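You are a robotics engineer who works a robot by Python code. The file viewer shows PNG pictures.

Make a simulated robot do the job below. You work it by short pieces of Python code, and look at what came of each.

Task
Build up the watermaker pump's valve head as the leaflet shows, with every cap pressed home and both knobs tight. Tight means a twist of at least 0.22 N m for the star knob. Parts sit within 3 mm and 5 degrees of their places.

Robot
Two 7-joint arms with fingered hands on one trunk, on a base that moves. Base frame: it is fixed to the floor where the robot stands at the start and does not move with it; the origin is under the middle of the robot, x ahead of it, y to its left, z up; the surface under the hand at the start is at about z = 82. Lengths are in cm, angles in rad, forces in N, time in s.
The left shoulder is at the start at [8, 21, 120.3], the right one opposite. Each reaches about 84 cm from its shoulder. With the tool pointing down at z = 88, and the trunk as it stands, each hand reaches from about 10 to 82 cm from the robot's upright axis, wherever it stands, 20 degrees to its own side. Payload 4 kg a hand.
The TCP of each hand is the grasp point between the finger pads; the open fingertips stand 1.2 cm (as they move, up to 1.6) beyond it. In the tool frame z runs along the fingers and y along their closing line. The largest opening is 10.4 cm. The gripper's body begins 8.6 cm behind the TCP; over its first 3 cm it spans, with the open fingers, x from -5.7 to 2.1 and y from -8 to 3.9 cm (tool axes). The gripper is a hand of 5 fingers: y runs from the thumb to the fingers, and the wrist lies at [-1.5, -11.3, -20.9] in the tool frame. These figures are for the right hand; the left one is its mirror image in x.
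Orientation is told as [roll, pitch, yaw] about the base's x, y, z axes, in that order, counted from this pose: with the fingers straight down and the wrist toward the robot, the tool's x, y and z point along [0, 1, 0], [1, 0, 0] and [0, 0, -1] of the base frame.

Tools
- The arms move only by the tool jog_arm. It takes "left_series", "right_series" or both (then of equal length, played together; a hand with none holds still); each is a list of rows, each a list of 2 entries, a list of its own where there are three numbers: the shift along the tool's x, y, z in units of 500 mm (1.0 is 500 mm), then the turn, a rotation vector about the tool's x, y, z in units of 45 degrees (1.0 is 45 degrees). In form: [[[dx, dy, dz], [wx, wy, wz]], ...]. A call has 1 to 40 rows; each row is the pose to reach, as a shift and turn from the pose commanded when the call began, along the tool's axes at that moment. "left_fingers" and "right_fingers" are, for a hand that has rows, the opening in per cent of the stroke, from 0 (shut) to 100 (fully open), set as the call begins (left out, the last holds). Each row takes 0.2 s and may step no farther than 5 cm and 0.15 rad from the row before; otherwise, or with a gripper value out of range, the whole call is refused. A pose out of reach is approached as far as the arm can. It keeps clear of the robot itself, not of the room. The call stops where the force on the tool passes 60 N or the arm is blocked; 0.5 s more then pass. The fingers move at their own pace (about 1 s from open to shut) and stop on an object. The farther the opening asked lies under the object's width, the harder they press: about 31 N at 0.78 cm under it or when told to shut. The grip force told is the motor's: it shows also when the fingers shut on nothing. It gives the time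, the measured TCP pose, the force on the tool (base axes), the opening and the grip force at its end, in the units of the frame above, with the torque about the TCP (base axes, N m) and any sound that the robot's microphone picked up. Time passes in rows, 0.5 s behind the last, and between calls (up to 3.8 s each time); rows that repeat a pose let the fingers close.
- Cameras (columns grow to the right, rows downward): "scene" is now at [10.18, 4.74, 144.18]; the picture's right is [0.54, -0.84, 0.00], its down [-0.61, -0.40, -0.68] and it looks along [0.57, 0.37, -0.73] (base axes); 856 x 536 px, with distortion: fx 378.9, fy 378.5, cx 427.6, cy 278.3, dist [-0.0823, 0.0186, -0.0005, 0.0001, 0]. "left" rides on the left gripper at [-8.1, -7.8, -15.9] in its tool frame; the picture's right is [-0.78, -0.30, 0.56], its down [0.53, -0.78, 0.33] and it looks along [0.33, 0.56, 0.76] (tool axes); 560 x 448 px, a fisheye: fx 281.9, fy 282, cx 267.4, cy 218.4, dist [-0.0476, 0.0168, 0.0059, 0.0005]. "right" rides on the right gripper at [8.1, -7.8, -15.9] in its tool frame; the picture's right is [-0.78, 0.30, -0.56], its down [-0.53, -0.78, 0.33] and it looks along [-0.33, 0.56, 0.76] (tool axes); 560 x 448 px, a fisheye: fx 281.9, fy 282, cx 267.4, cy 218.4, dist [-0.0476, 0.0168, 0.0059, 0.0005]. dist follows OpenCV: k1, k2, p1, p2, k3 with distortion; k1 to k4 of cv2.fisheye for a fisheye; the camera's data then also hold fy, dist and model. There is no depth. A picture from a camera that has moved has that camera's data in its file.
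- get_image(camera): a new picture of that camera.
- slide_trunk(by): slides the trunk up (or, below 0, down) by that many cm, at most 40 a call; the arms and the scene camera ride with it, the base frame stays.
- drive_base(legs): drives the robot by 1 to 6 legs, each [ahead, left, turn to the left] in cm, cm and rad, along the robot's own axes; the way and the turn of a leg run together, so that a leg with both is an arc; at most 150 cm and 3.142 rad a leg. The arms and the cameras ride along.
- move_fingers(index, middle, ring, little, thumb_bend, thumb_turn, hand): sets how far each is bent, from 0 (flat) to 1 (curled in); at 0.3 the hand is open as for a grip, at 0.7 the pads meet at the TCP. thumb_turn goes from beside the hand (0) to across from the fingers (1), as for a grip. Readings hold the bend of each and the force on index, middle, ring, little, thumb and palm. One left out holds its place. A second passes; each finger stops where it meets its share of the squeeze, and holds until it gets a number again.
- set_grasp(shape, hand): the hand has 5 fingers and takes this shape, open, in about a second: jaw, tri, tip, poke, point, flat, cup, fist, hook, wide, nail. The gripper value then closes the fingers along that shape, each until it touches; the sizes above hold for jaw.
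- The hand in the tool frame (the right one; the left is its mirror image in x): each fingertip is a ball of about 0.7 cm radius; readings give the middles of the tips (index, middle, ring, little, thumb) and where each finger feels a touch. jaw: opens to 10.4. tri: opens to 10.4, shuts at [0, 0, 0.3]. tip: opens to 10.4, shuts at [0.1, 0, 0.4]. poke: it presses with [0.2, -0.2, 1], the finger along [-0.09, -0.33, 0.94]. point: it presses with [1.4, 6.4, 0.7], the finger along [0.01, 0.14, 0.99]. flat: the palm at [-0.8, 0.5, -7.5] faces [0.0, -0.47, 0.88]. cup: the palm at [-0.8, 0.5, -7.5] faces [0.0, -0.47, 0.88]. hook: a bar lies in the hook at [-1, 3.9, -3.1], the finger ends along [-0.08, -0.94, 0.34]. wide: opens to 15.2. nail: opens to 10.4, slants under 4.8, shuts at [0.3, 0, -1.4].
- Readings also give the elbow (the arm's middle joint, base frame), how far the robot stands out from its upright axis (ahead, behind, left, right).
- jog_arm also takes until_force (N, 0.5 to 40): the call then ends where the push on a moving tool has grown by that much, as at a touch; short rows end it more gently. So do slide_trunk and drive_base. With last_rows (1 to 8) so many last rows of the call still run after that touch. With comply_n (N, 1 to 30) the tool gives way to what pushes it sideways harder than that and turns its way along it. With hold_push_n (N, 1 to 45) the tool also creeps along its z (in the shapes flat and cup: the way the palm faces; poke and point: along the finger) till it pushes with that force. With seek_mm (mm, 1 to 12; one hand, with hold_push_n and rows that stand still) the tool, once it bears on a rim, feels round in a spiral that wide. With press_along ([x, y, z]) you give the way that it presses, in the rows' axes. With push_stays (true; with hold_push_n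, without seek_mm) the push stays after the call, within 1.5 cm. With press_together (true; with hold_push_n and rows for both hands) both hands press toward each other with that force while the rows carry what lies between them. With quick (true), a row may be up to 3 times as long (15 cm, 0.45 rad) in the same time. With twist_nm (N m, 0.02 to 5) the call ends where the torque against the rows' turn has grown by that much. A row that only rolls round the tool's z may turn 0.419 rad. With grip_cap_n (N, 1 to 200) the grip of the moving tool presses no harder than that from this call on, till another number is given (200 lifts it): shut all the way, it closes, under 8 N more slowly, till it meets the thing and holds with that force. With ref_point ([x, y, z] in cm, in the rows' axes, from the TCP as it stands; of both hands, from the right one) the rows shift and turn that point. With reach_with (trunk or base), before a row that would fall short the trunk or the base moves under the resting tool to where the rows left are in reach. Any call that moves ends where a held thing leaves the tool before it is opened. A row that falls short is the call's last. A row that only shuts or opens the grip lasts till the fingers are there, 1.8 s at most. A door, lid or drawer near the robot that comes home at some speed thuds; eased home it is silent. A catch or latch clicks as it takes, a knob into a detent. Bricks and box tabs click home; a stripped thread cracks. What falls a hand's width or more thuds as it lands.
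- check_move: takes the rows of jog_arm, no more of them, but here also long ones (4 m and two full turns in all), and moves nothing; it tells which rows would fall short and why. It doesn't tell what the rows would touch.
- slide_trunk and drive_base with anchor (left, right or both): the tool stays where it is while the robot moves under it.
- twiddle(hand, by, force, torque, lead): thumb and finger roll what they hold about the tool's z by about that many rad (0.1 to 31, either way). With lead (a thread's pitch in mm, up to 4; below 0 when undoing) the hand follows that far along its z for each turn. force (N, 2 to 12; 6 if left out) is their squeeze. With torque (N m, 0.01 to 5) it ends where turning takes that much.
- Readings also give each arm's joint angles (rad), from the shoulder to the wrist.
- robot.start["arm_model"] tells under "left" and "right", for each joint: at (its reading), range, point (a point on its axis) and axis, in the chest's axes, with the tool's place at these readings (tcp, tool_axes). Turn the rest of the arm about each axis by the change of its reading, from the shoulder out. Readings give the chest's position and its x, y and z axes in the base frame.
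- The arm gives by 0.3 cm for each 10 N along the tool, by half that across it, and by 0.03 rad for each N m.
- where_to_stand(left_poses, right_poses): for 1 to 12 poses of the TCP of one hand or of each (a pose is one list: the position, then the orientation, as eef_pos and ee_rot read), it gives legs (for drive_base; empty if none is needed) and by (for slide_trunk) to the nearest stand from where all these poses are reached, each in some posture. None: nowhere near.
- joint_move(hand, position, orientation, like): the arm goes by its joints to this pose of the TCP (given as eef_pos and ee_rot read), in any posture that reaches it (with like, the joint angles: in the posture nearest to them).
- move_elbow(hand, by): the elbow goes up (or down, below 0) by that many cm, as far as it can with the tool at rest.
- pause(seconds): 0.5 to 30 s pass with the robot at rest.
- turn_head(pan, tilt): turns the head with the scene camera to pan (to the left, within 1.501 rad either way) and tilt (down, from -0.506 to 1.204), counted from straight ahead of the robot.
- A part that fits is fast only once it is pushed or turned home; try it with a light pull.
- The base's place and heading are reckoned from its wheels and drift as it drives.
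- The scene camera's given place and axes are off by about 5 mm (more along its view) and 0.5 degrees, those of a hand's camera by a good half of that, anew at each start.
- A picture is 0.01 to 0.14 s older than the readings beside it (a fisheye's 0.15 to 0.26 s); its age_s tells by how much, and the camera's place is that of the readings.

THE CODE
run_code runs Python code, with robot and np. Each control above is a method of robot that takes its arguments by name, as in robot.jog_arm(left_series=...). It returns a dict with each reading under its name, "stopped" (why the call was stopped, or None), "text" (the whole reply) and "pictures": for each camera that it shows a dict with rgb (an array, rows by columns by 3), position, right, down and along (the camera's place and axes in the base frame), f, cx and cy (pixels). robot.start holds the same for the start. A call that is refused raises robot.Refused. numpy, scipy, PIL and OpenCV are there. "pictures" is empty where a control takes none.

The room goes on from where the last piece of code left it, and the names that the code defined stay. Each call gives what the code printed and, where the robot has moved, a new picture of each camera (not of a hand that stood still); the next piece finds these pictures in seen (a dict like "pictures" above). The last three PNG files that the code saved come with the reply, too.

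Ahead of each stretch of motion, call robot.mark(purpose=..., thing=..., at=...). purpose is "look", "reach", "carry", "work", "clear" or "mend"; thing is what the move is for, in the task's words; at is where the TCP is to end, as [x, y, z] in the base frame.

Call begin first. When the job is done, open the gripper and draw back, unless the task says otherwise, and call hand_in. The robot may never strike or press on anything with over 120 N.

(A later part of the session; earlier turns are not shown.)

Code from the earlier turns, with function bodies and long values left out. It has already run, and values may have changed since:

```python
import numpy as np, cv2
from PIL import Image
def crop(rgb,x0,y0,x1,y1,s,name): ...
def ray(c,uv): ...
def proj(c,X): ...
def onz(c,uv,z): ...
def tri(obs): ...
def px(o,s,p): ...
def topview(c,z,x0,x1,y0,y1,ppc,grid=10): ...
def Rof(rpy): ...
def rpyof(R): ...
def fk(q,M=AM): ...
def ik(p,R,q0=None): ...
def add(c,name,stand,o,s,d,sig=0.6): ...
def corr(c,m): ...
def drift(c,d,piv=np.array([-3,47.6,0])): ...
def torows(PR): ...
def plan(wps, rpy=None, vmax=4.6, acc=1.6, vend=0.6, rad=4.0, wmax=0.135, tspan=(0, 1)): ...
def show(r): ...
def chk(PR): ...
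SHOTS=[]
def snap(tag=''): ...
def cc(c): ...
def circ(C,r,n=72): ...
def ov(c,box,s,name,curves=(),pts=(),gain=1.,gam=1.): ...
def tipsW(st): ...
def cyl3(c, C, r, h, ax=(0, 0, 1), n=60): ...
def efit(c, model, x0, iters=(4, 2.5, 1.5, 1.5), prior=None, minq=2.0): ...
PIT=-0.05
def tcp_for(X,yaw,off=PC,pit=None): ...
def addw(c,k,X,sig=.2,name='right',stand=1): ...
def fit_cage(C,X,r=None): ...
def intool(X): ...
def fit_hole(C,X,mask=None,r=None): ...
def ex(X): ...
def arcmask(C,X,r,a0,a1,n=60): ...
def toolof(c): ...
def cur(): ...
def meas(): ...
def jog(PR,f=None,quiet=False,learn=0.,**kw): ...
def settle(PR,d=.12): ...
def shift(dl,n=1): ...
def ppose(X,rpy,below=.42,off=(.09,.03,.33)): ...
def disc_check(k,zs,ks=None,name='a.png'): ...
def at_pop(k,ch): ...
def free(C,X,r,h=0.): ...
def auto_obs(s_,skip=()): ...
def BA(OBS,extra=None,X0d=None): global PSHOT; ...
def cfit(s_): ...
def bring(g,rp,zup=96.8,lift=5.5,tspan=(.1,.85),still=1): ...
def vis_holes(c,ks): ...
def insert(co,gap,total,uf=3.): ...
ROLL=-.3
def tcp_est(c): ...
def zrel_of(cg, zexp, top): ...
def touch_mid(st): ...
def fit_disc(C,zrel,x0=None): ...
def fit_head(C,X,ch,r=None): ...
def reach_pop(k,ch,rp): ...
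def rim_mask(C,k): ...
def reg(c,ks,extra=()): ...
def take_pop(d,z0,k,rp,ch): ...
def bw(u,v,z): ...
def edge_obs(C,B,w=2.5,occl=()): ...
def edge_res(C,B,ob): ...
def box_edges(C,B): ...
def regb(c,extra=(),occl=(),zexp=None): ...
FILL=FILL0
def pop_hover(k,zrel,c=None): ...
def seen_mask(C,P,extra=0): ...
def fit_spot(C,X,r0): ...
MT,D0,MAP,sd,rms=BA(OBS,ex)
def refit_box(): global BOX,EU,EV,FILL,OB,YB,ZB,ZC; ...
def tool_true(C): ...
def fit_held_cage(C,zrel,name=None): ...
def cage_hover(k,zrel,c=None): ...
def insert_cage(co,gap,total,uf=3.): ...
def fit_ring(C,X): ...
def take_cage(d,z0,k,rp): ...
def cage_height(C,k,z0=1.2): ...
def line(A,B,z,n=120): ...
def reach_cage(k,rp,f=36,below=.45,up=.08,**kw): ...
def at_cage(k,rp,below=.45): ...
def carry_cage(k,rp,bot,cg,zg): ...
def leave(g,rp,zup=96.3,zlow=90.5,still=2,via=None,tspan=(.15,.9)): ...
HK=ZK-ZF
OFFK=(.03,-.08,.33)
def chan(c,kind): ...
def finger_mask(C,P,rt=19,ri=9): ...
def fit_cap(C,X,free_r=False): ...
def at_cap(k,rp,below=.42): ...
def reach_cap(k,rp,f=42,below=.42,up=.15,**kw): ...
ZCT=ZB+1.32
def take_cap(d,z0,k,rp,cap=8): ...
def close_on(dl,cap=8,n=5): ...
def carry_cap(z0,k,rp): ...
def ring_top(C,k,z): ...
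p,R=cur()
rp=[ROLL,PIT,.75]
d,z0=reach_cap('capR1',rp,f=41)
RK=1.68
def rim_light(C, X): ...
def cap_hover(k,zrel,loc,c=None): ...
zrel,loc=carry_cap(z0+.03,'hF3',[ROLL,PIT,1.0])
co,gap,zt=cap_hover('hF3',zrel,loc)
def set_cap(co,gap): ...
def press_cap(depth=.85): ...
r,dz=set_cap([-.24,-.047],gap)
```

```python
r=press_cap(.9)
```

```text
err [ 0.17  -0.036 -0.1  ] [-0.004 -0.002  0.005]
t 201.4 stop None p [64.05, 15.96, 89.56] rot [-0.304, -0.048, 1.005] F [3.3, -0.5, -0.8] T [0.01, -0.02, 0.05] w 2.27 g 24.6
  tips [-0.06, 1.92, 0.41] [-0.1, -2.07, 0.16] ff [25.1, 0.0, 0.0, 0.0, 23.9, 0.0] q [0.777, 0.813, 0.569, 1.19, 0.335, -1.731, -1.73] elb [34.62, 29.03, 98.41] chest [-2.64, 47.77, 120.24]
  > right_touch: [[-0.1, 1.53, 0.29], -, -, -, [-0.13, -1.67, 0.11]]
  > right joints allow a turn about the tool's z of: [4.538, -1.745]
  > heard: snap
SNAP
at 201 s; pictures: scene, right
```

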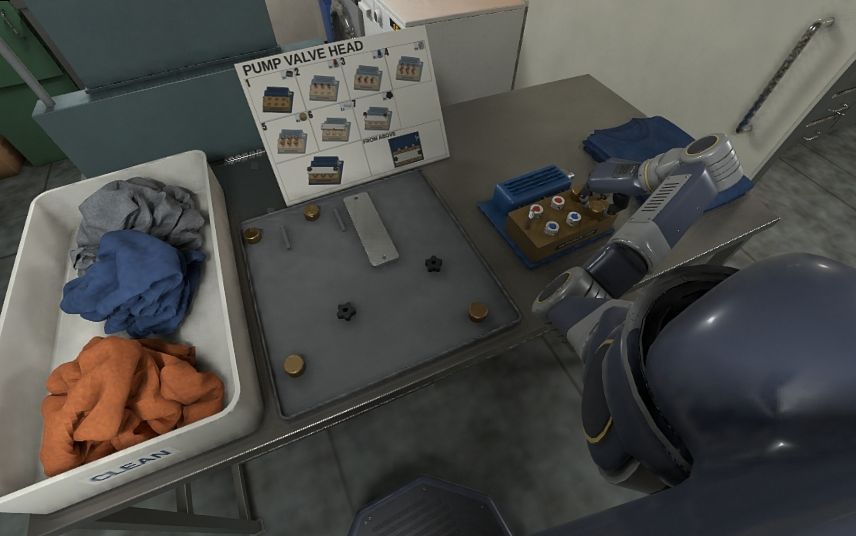

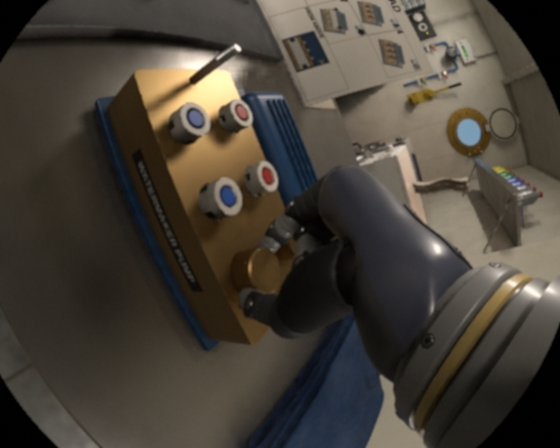

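```python
FILL['hF3']='cap'
rp=[0,PIT,.7]
d,z0=reach_cap('capR2',rp,f=41,up=.2)
```

```text
err [ 0.026  0.065 -0.093] [-0.004  0.     0.005]
t 206.1 stop None p [43.04, 40.8, 84.15] rot [-0.003, -0.047, 0.705] F [-0.6, 0.6, -0.2] T [-0.01, -0.02, -0.01] w 4.3 g 0.0
  tips [-0.01, 2.83, 0.35] [-0.02, -2.96, 0.32] ff [0.0, 0.0, 0.0, 0.0, 0.0, 0.0] q [0.274, -0.166, 0.295, 2.133, 0.497, -1.433, -0.674] elb [7.58, 32.38, 90.88] chest [-2.88, 47.86, 120.21]
  > left_mean force: [-0.28, 0.14, -0.05]
  > right_mean force: [-0.1, -0.02, 0.37]
  > right joints allow a turn about the tool's z of: [1.745, -0.873]
[42.893 40.724 84.13 ] [1.67] [0.25, 55] [42.946 40.717 84.13 ]
move [-0.051 -0.094 -0.142]
at 206 s; pictures: scene, right, a.png
```

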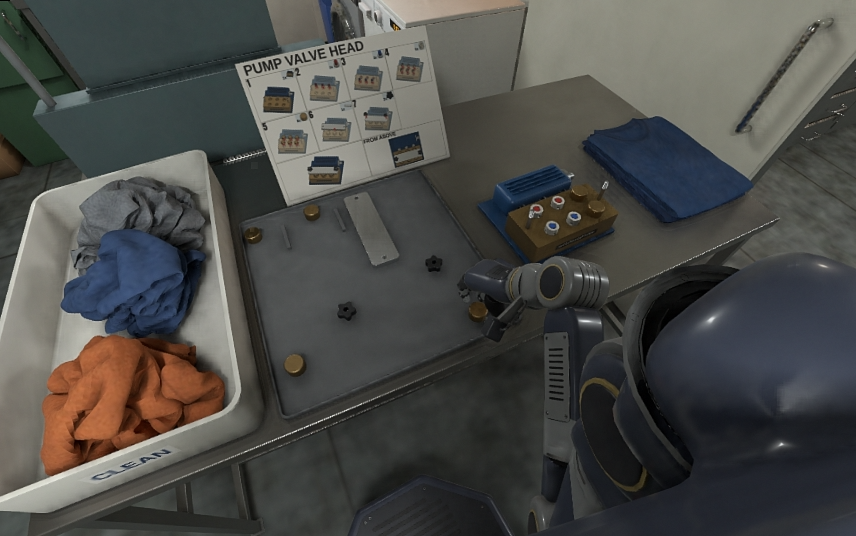

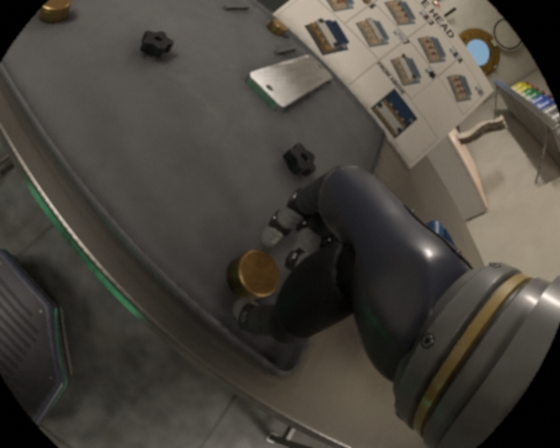

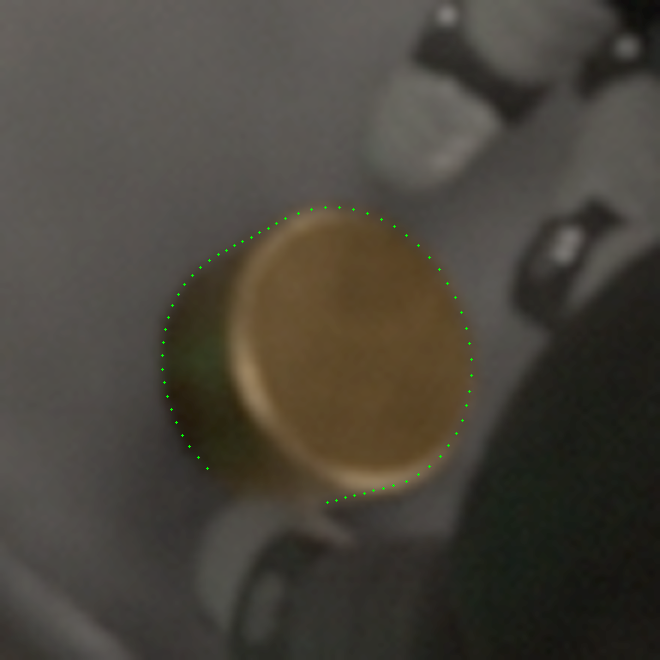

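```python
close_on(d+[0,0,.04],cap=8)
zrel,loc=carry_cap(z0+.04,'hB2',[0,PIT,.2])
co,gap,zt=cap_hover('hB2',zrel,loc)
```

```text
err [-0.036  0.066 -0.125] [-0.004  0.     0.004]
t 207.6 stop None p [42.94, 40.74, 83.97] rot [-0.003, -0.047, 0.705] F [0.5, 0.0, 0.1] T [0.01, -0.02, -0.01] w 2.85 g 8.2
  tips [0.03, 2.03, 0.39] [-0.04, -2.21, 0.28] ff [7.3, 0.0, 0.1, 0.0, 7.3, 0.0] q [0.276, -0.171, 0.295, 2.131, 0.501, -1.428, -0.679] elb [7.75, 32.35, 91.14] chest [-2.88, 47.86, 120.21]
  > left_mean force: [0.21, -0.03, -0.22]
  > right_mean force: [0.09, 0.19, -0.14]
  > right_touch: [[0.1, 1.59, 0.24], -, -, -, [-0.15, -1.69, 0.34]]
  > right joints allow a turn about the tool's z of: [1.745, -0.873]
tcp z [83.98 83.97 84.08]
in tool [-0.01  -0.017 -0.106] [0.36, 42]
err [ 0.005 -0.102  0.073] [ 0.004  0.001 -0.002]
t 210.9 stop None p [66.1, 23.31, 91.69] rot [0.004, -0.05, 0.198] F [-0.2, 0.1, 0.4] T [0.0, 0.01, 0.0] w 2.58 g 7.8
  tips [-0.01, 2.17, 0.34] [-0.06, -2.29, 0.38] ff [7.2, 0.1, 0.1, 0.1, 7.3, 0.0] q [0.599, 0.698, 0.393, 1.422, 0.161, -1.513, -0.625] elb [32.65, 32.32, 96.26] chest [-2.6, 47.87, 120.24]
  > left_mean force: [-0.07, -0.01, 0.14]
  > right_mean force: [-0.08, -0.34, -0.92]
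  > right_touch: [[0.14, 1.57, 0.34], -, -, -, [-0.13, -1.69, 0.36]]
  > right joints allow a turn about the tool's z of: [2.793, -1.745]
[-0.091 -0.011  0.013] ([40, 15, 9, 22], array([0.4, 0.6, 0.2]), 0.09) tcp [66.022 23.407 91.655]
shift in hand [0.08  0.075 0.   ] [0.08, 23] [0.18, 23]
cap [66.058 23.444 91.812] corr [ 0.017 -0.047] gap 0.6397594848593116
at 211 s; pictures: scene, right, b.png, a.png
```

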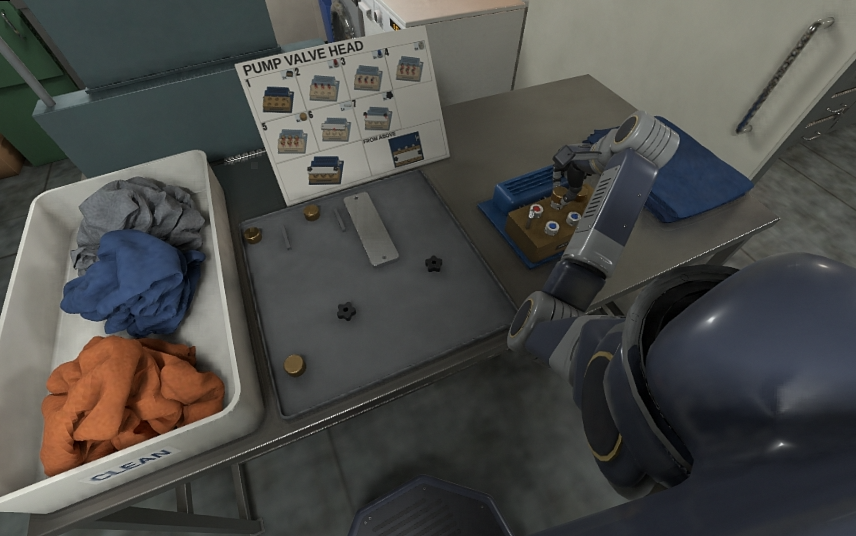

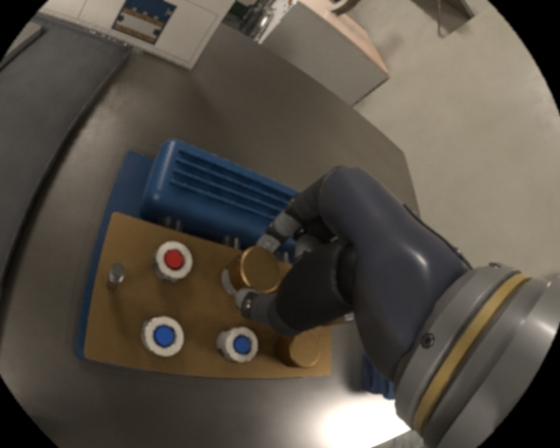

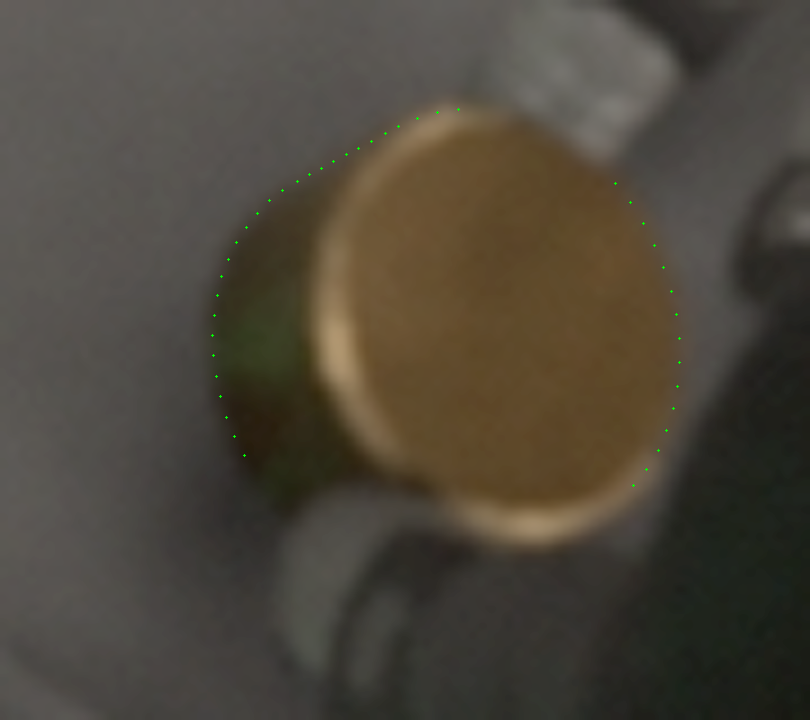

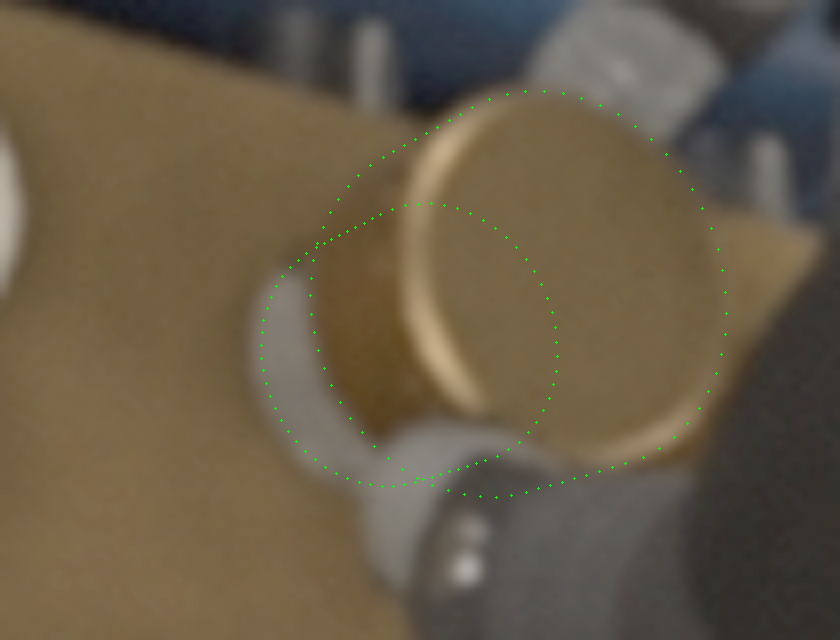

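```python
r,dz=set_cap([0,-.06],gap);print(dz,gap+1.32)
if dz>gap+1.05: r=press_cap(.9)
```

```text
err [0.063 0.069 0.146] [ 0.003 -0.002 -0.001]
t 212.9 stop None p [66.16, 23.37, 89.82] rot [0.003, -0.053, 0.199] F [-0.1, 0.1, 1.0] T [-0.04, 0.06, 0.01] w 2.58 g 8.0
  tips [-0.01, 2.17, 0.34] [-0.06, -2.29, 0.38] ff [7.4, 0.1, 0.0, 0.1, 7.3, 0.0] q [0.597, 0.665, 0.4, 1.403, 0.175, -1.463, -0.639] elb [31.4, 32.81, 95.48] chest [-2.62, 47.88, 120.24]
  > right_touch: [[0.11, 1.57, 0.21], -, -, -, [-0.11, -1.74, 0.27]]
  > right joints allow a turn about the tool's z of: [2.618, -1.571]
1.8335009498867265 1.9597594848593116
err [-0.037  0.049  0.076] [ 0.001  0.001 -0.004]
t 215.0 stop None p [66.06, 23.35, 89.65] rot [0.002, -0.049, 0.196] F [-0.5, -2.1, 3.4] T [-0.03, 0.07, -0.01] w 2.35 g 25.3
  tips [-0.02, 2.06, 0.39] [0.03, -2.17, 0.31] ff [24.8, 0.0, 0.1, 0.1, 25.2, 0.1] q [0.595, 0.665, 0.396, 1.4, 0.171, -1.461, -0.635] elb [31.4, 32.81, 95.48] chest [-2.65, 47.86, 120.22]
  > right_touch: [[-0.03, 1.66, 0.31], -, -, -, [-0.12, -1.61, 0.27]]
  > right joints allow a turn about the tool's z of: [2.618, -1.571]
  > heard: snap
SNAP
at 215 s; pictures: scene, right
```

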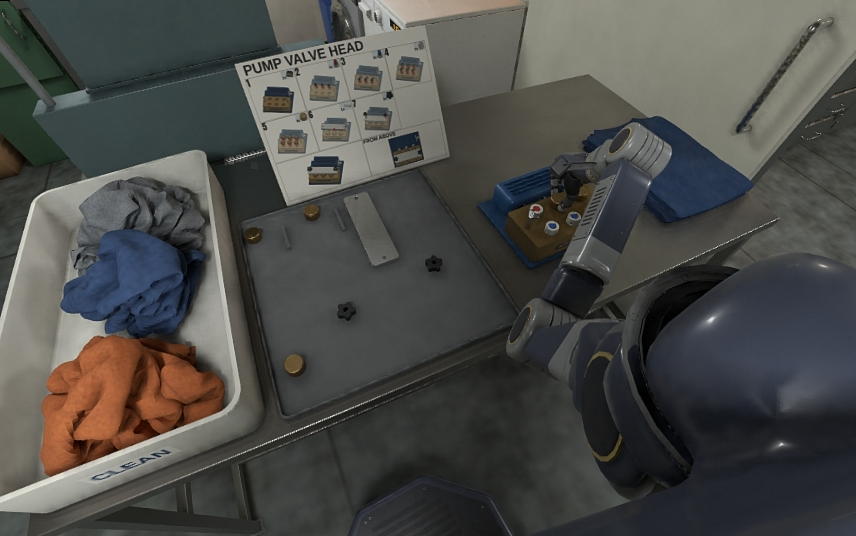

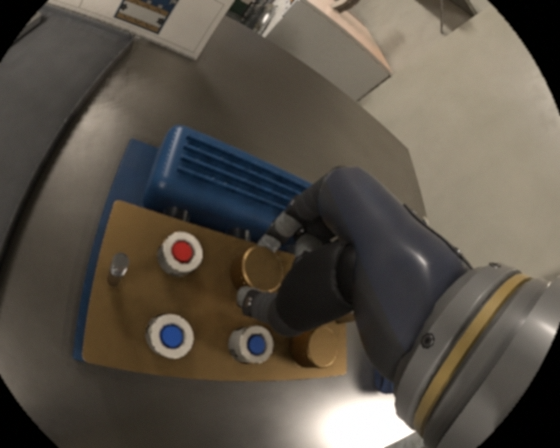

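```python
FILL['hB2']='cap'
rp=[0,PIT,.7]
d,z0=reach_cap('capL',rp,f=41,up=.2)
```

```text
err [-0.066  0.055 -0.144] [-0.002 -0.003 -0.001]
t 221.3 stop None p [31.91, 71.85, 84.09] rot [-0.004, -0.051, 0.699] F [-0.3, -0.9, 0.3] T [-0.04, 0.01, 0.01] w 4.31 g 0.1
  tips [0.0, 2.96, 0.37] [0.03, -2.88, 0.23] ff [0.1, 0.1, 0.0, 0.1, 0.1, 0.0] q [-0.504, 0.206, -0.295, 1.792, -0.333, -1.408, 0.579] elb [17.44, 36.46, 90.7] chest [-2.69, 47.92, 120.19]
  > left_mean force: [-0.36, 0.06, -0.29]
  > right_mean force: [-0.38, 0.11, 0.21]
  > right joints allow a turn about the tool's z of: [2.967, -4.014]
[31.938 71.828 84.121] [1.661] [0.29, 57] [31.908 71.777 84.121]
move [ 0.123 -0.014 -0.034]
at 221 s; pictures: scene, right, a.png
```

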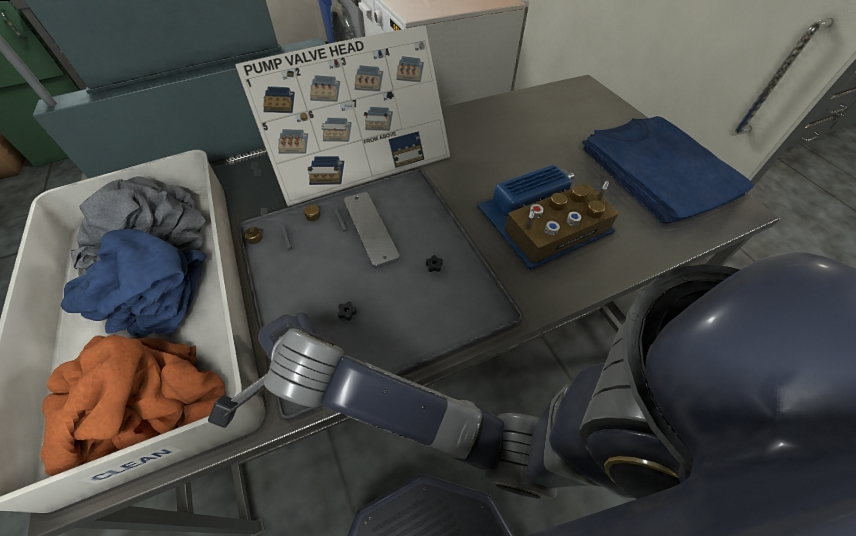

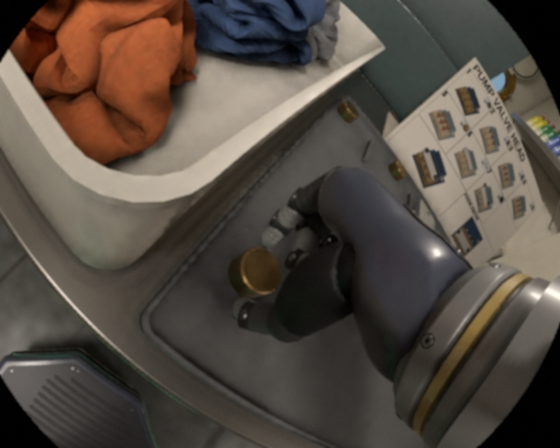

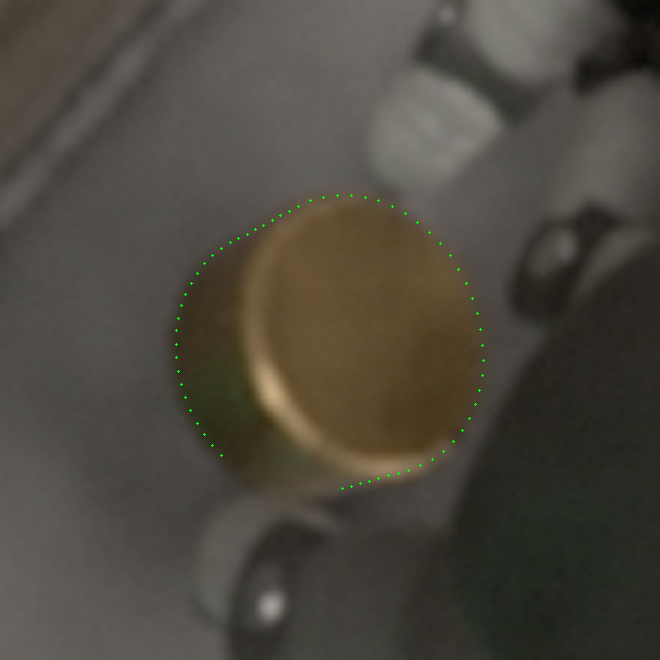

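```python
close_on(d+[0,0,.04],cap=8)
zrel,loc=carry_cap(z0+.04,'hB1',[0,PIT,.32])
co,gap,zt=cap_hover('hB1',zrel,loc)
```

```text
err [ 0.024  0.081 -0.008] [-0.002 -0.003 -0.001]
t 222.7 stop None p [32.09, 71.89, 84.16] rot [-0.004, -0.051, 0.699] F [0.5, -0.7, 0.3] T [-0.01, 0.03, -0.01] w 3.03 g 7.0
  tips [0.09, 2.07, 0.4] [0.04, -2.35, 0.37] ff [6.7, 0.1, 0.0, 0.1, 6.6, 0.1] q [-0.503, 0.208, -0.293, 1.791, -0.332, -1.408, 0.576] elb [17.25, 36.76, 90.6] chest [-2.68, 47.92, 120.19]
  > left_mean force: [0.17, -0.23, 0.07]
  > right_mean force: [-0.03, 0.13, 0.04]
  > right_touch: [[-0.02, 1.46, 0.29], -, -, -, [0.0, -1.8, 0.2]]
  > right joints allow a turn about the tool's z of: [2.967, -4.014]
tcp z [84.02 84.16 84.07]
in tool [ 0.041 -0.061 -0.037] [0.28, 44]
err [0.071 0.041 0.011] [-0.003 -0.002  0.005]
t 227.0 stop None p [63.61, 28.37, 91.7] rot [-0.003, -0.051, 0.325] F [0.6, -0.8, 0.2] T [0.02, -0.02, 0.0] w 2.9 g 7.9
  tips [-0.02, 1.96, 0.27] [0.04, -2.35, 0.37] ff [6.8, 0.0, 0.0, 0.0, 6.7, 0.1] q [0.538, 0.613, 0.349, 1.553, 0.225, -1.576, -0.628] elb [30.17, 33.75, 94.67] chest [-2.67, 47.89, 120.28]
  > left_mean force: [0.23, 0.02, -0.02]
  > right_mean force: [0.43, -0.06, -0.65]
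  > right_touch: [[0.01, 1.49, 0.32], -, -, -, [0.03, -1.81, 0.23]]
  > right joints allow a turn about the tool's z of: [3.142, -2.269]
[ 0.    -0.137  0.   ] ([40, 8, 9, 22], array([-0.1,  0.5,  0.5]), 0.11) tcp [63.552 28.325 91.636]
shift in hand [-0.002  0.011  0.   ] [0.09, 19] [0.13, 24]
cap [63.478 28.351 91.692] corr [-0.012 -0.003] gap 0.5199258346204942
at 227 s; pictures: scene, right, b.png, a.png
```

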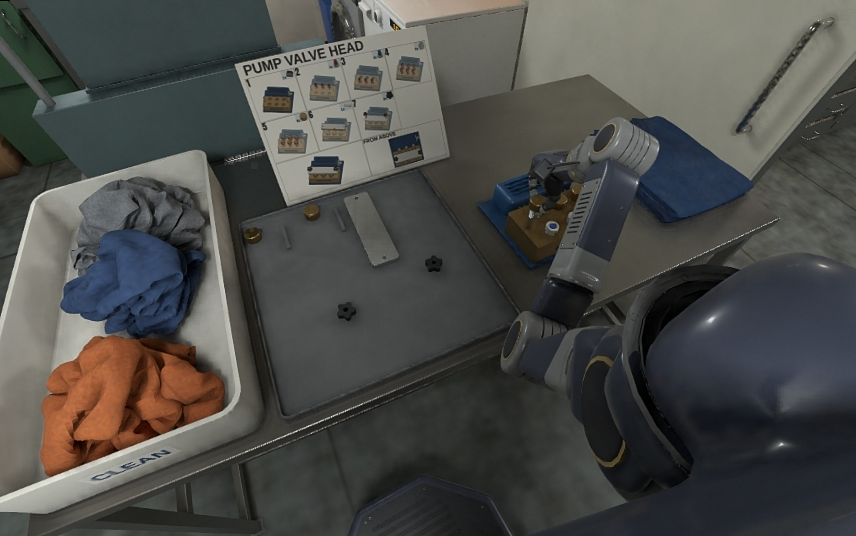

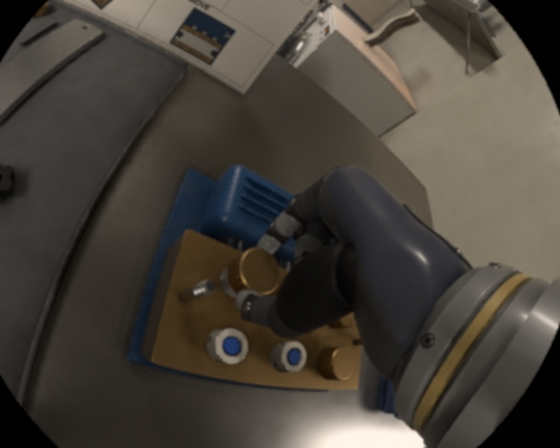

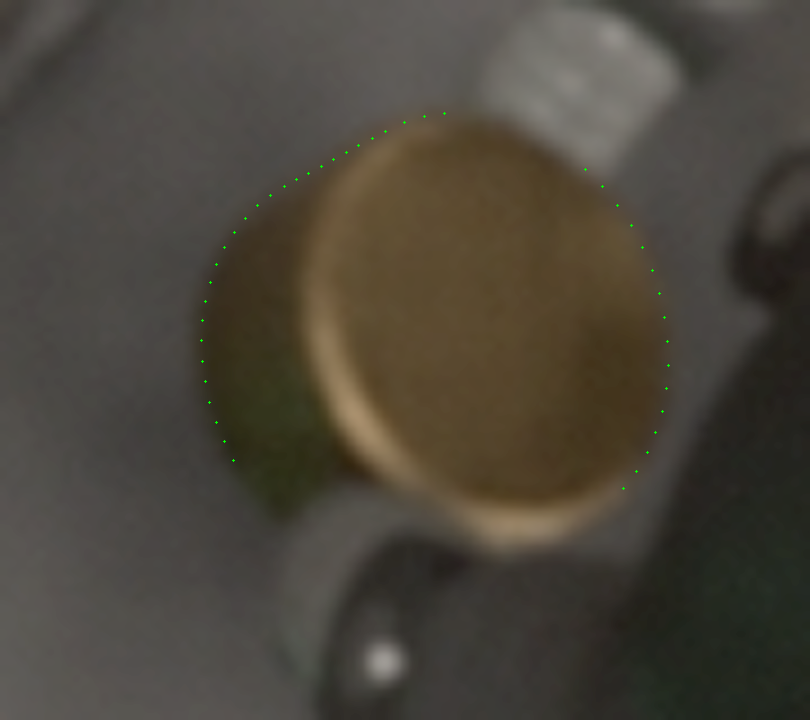

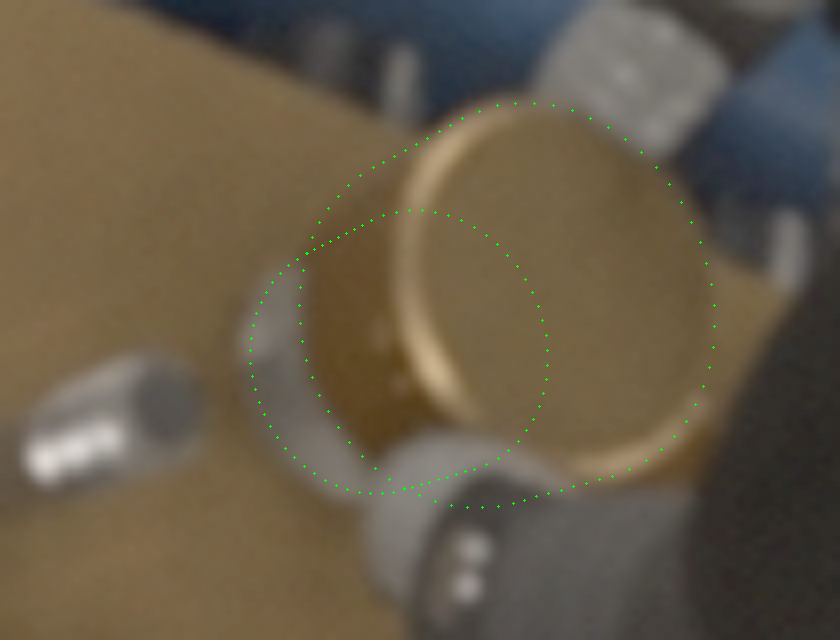

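```python
r,dz=set_cap([-.015,-.02],gap);print(dz,gap+1.32)
if dz>gap+1.05: r=press_cap(.9)
for k,yaw in(('capFar',.65),('capFL',.6)):
    rp=[0,PIT,yaw];g=ppose(MAP[k],rp,below=.42,off=OFFK);print(k);chk(leave(g,rp))
```

```text
err [0.091 0.061 0.096] [-0.002 -0.004  0.004]
t 229.1 stop None p [63.65, 28.39, 89.93] rot [-0.003, -0.053, 0.325] F [-0.1, -0.7, -0.4] T [0.04, -0.01, 0.0] w 2.9 g 8.8
  tips [-0.02, 1.96, 0.27] [0.04, -2.35, 0.37] ff [6.7, 0.1, 0.1, 0.1, 7.0, 0.0] q [0.534, 0.574, 0.354, 1.538, 0.237, -1.527, -0.644] elb [28.96, 33.8, 93.96] chest [-2.68, 47.88, 120.28]
  > right_touch: [[0.01, 1.46, 0.32], -, -, -, [-0.16, -1.74, 0.15]]
  > right joints allow a turn about the tool's z of: [3.316, -2.269]
1.7643187852487188 1.8399258346204943
err [-0.109 -0.109  0.026] [-0.002 -0.002  0.005]
t 231.4 stop None p [63.45, 28.22, 89.76] rot [-0.003, -0.051, 0.326] F [1.8, -2.2, -0.1] T [0.03, -0.01, 0.06] w 2.42 g 25.4
  tips [0.15, 1.89, 0.44] [-0.2, -2.07, 0.22] ff [24.3, 0.0, 0.0, 0.1, 24.2, 0.0] q [0.536, 0.572, 0.354, 1.538, 0.239, -1.525, -0.648] elb [28.85, 33.72, 94.15] chest [-2.66, 47.84, 120.26]
  > right_touch: [[0.23, 1.55, 0.29], -, -, -, [-0.14, -1.68, 0.03]]
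  > right joints allow a turn about the tool's z of: [3.316, -2.269]
  > heard: snap
SNAP
capFar
every row is in reach
right fingertips at the last pose, as now bent (base frame): [[69.1, 77.3, 83.8], [67.8, 75.0, 90.0], [68.6, 73.6, 90.7], [69.1, 72.5, 91.2], [66.1, 74.6, 83.8]]
capFL
right hand would fall short: row 20, 21, 22 (row 20: joint 4 at its end (1 is at the shoulder); short by 1.6 cm and 0.0 rad; the last pose is in reach with the trunk moved by -5.0 cm; with reach_with the robot looks for a place from which the rows are in reach)
right fingertips at the last pose, as now bent (base frame): [[62.2, 88.6, 83.8], [60.8, 86.3, 90.0], [61.5, 84.9, 90.7], [62.0, 83.8, 91.2], [59.1, 86.0, 83.8]]
at 231 s; pictures: scene, right
```

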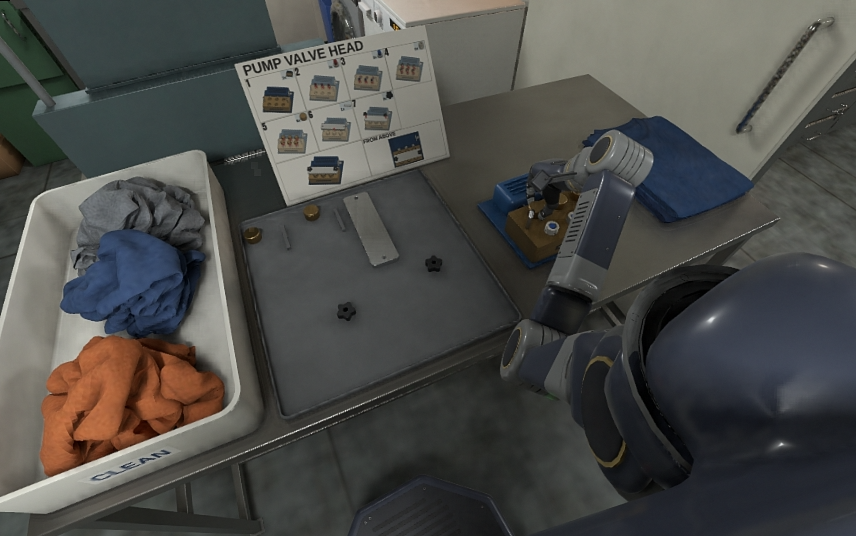

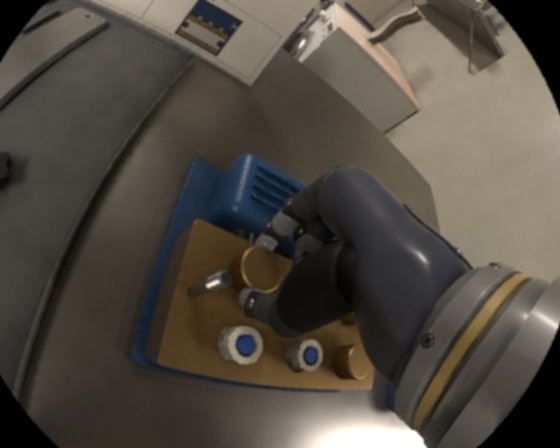

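```python
FILL['hB1']='cap'
d,z0=reach_cap('capFar',[0,PIT,.65],f=41,up=.2)
```

```text
err [-0.043  0.15   0.074] [ 0.    -0.002 -0.003]
t 237.5 stop None p [67.6, 76.11, 84.31] rot [-0.001, -0.052, 0.647] F [0.9, 0.4, 1.4] T [0.0, -0.02, 0.0] w 4.28 g 0.0
  tips [0.0, 2.8, 0.38] [0.06, -2.93, 0.29] ff [0.8, 0.0, 0.0, 0.0, 0.0, 0.1] q [-0.15, 1.072, 0.047, 0.452, -0.037, -0.824, -0.005] elb [34.57, 48.85, 104.21] chest [-2.76, 47.93, 120.24]
  > left_mean force: [0.22, 0.05, 0.06]
  > right_mean force: [-0.31, -0.27, 0.62]
  > right_touch: [[-0.09, 3.32, 0.89], -, -, -, -]
  > right joints allow a turn about the tool's z of: [0.698, -0.524]
[67.591 75.922 84.122] [1.728] [0.37, 55] [67.574 75.945 84.122]
move [ 0.052 -0.122 -0.224]
at 238 s; pictures: scene, right, a.png
```

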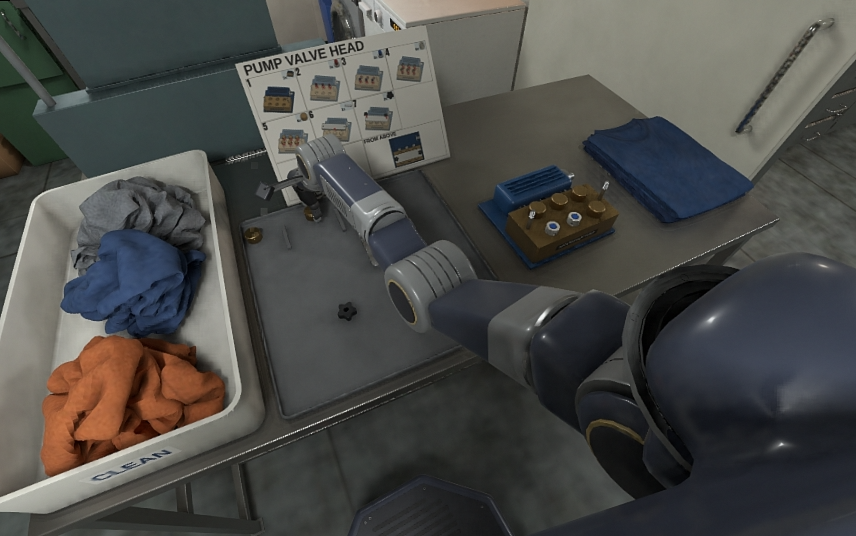

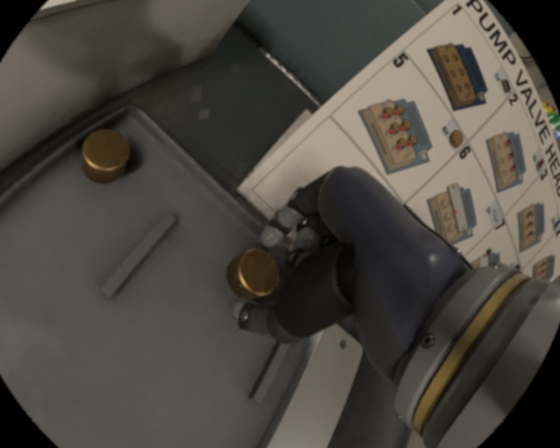

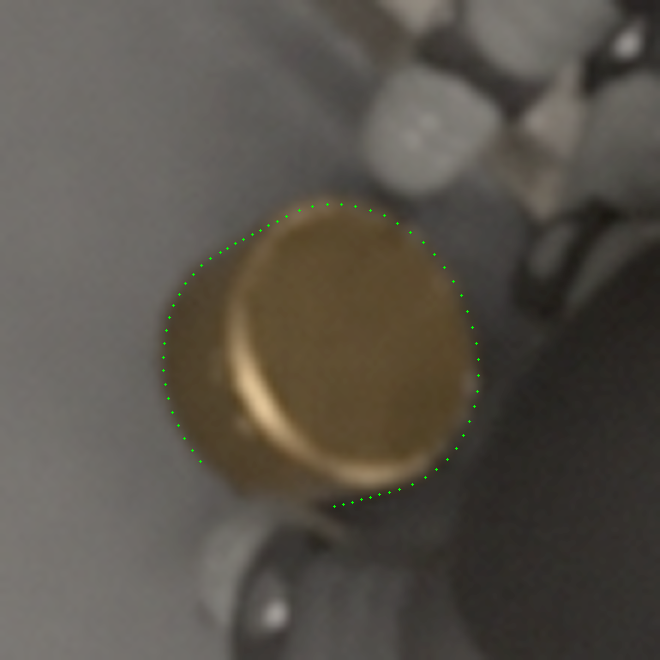

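```python
p,R=cur();dl=d+[0,0,.06]
r=jog([(p+[dl[0],dl[1],0],R),(p+[dl[0],dl[1],dl[2]*.6],R)]+[(p+dl,R)]*3,f=0,grip_cap_n=8)
```

```text
err [0.056 0.007 0.121] [ 0.    -0.002 -0.003]
t 239.0 stop None p [67.73, 75.92, 84.23] rot [-0.001, -0.052, 0.647] F [0.6, -0.4, -0.1] T [0.0, 0.02, -0.05] w 2.87 g 7.9
  tips [0.1, 1.93, 0.37] [-0.06, -2.33, 0.32] ff [6.7, 0.1, 0.0, 0.0, 6.7, 0.0] q [-0.147, 1.07, 0.047, 0.452, -0.037, -0.822, -0.009] elb [34.39, 49.18, 104.07] chest [-2.74, 47.93, 120.24]
  > left_mean force: [-0.42, -0.01, -0.33]
  > right_mean force: [0.28, -0.31, 1.23]
  > right_touch: [[0.13, 1.62, 0.45], -, -, -, [-0.01, -1.77, 0.33]]
  > right joints allow a turn about the tool's z of: [0.698, -0.349]
at 239 s; pictures: scene, right
```

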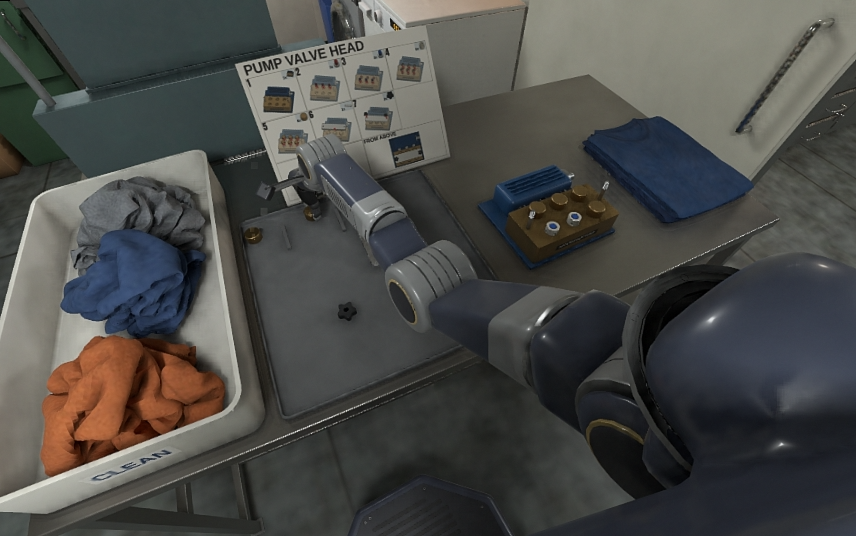

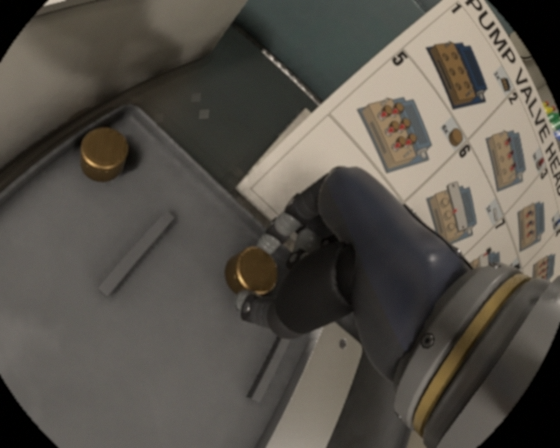

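```python
zrel,loc=carry_cap(z0+.08,'hF2',[0,PIT,-.02])
co,gap,zt=cap_hover('hF2',zrel,loc)
```

```text
tcp z [84.22 84.23 84.12]
in tool [ 0.127 -0.101  0.065] [0.27, 40]
err [0.039 0.141 0.058] [-0.004  0.001 -0.003]
t 243.9 stop None p [61.6, 20.98, 91.85] rot [-0.004, -0.049, -0.023] F [0.1, 0.6, -1.2] T [0.0, 0.01, 0.04] w 2.8 g 7.8
  tips [0.1, 1.93, 0.37] [-0.06, -2.33, 0.32] ff [6.3, 0.1, 0.1, 0.0, 6.4, 0.1] q [0.576, 0.578, 0.433, 1.637, 0.07, -1.538, -0.466] elb [29.31, 33.26, 94.42] chest [-2.71, 47.82, 120.18]
  > left_mean force: [0.1, 0.09, -0.05]
  > right_mean force: [0.13, -0.14, -0.76]
  > right_touch: [[0.11, 1.65, 0.41], -, -, -, [0.06, -1.75, 0.35]]
  > right joints allow a turn about the tool's z of: [3.316, -2.443]
[-0.047  0.029  0.   ] ([18, 20, 0, 22], array([-0.2,  0.7,  0.7]), 0.11) tcp [61.6   20.804 91.733]
shift in hand [-0.008  0.183  0.   ] [0.11, 21] [0.09, 20]
cap [61.499 21.062 91.677] corr [-0.033 -0.093] gap 0.5054280880774513
at 244 s; pictures: scene, right, b.png, a.png
```

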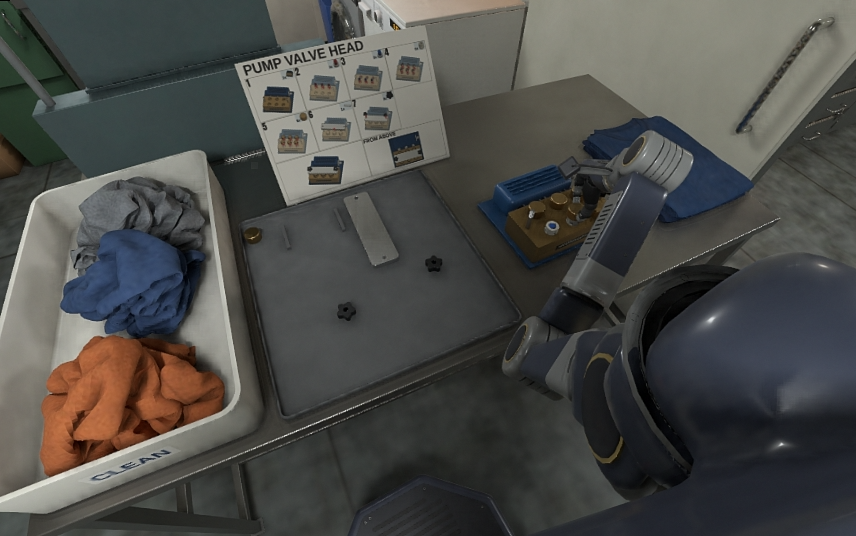

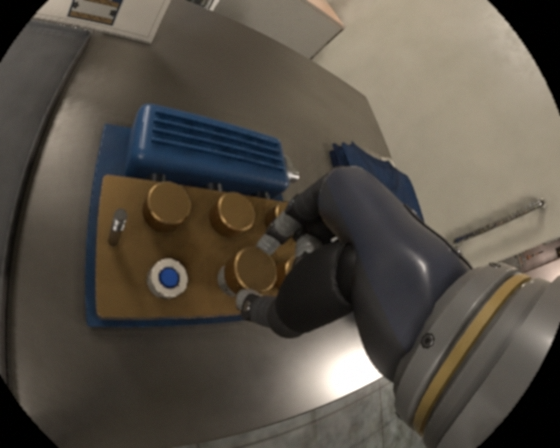

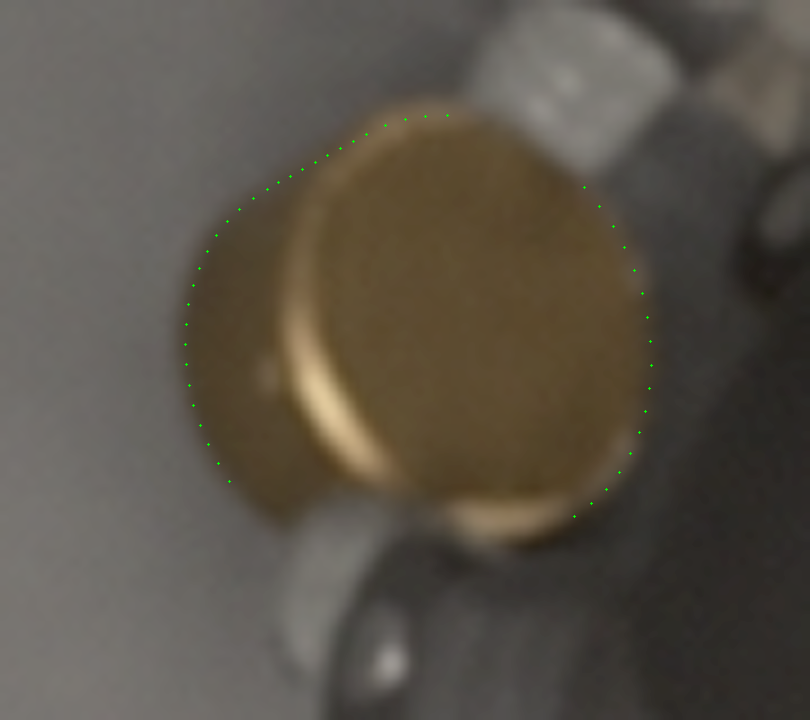

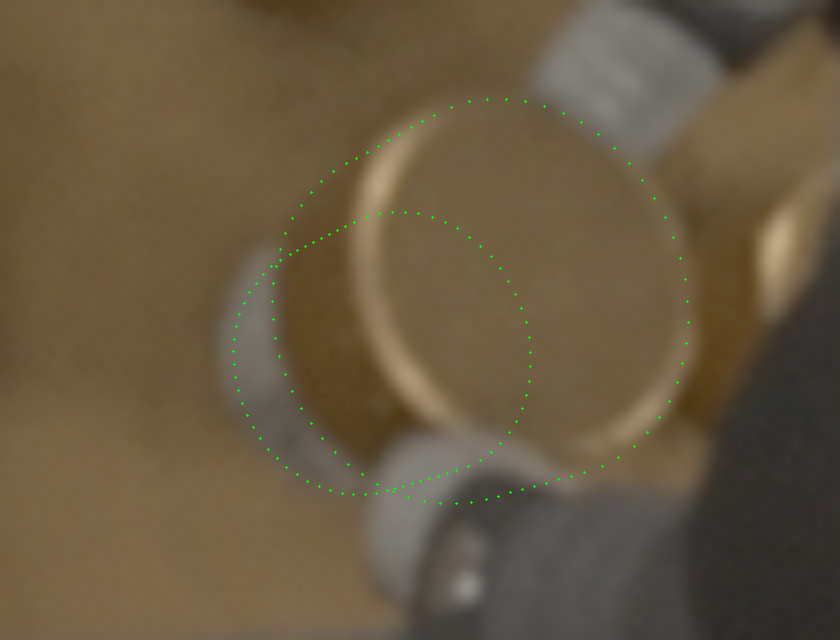

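```python
G=[s for s in SHOTS if s['tag']=='grip cap'];H=[s for s in SHOTS if s['tag'].startswith('cap over')]
print([s['tag'] for s in H],len(G))
c2=snap('cap over hF2 b')
rows=[]
for g,h in zip(G[-3:],H[-3:]):
    rows.append(np.hstack([ov(g,(210,235,290,310),6,None,gam=.6),ov(h,(210,235,290,310),6,None,gam=.6)]))
im=np.vstack(rows)
for x in range(0,im.shape[1],60): im[:,x]=(im[:,x]*.7+np.array([0,70,0])).astype(np.uint8)
Image.fromarray(im).save('a.png')
```

```text
['cap over hB3', 'cap over hF3', 'cap over hB2', 'cap over hB1', 'cap over hF2'] 6
at 244 s; pictures: a.png
```

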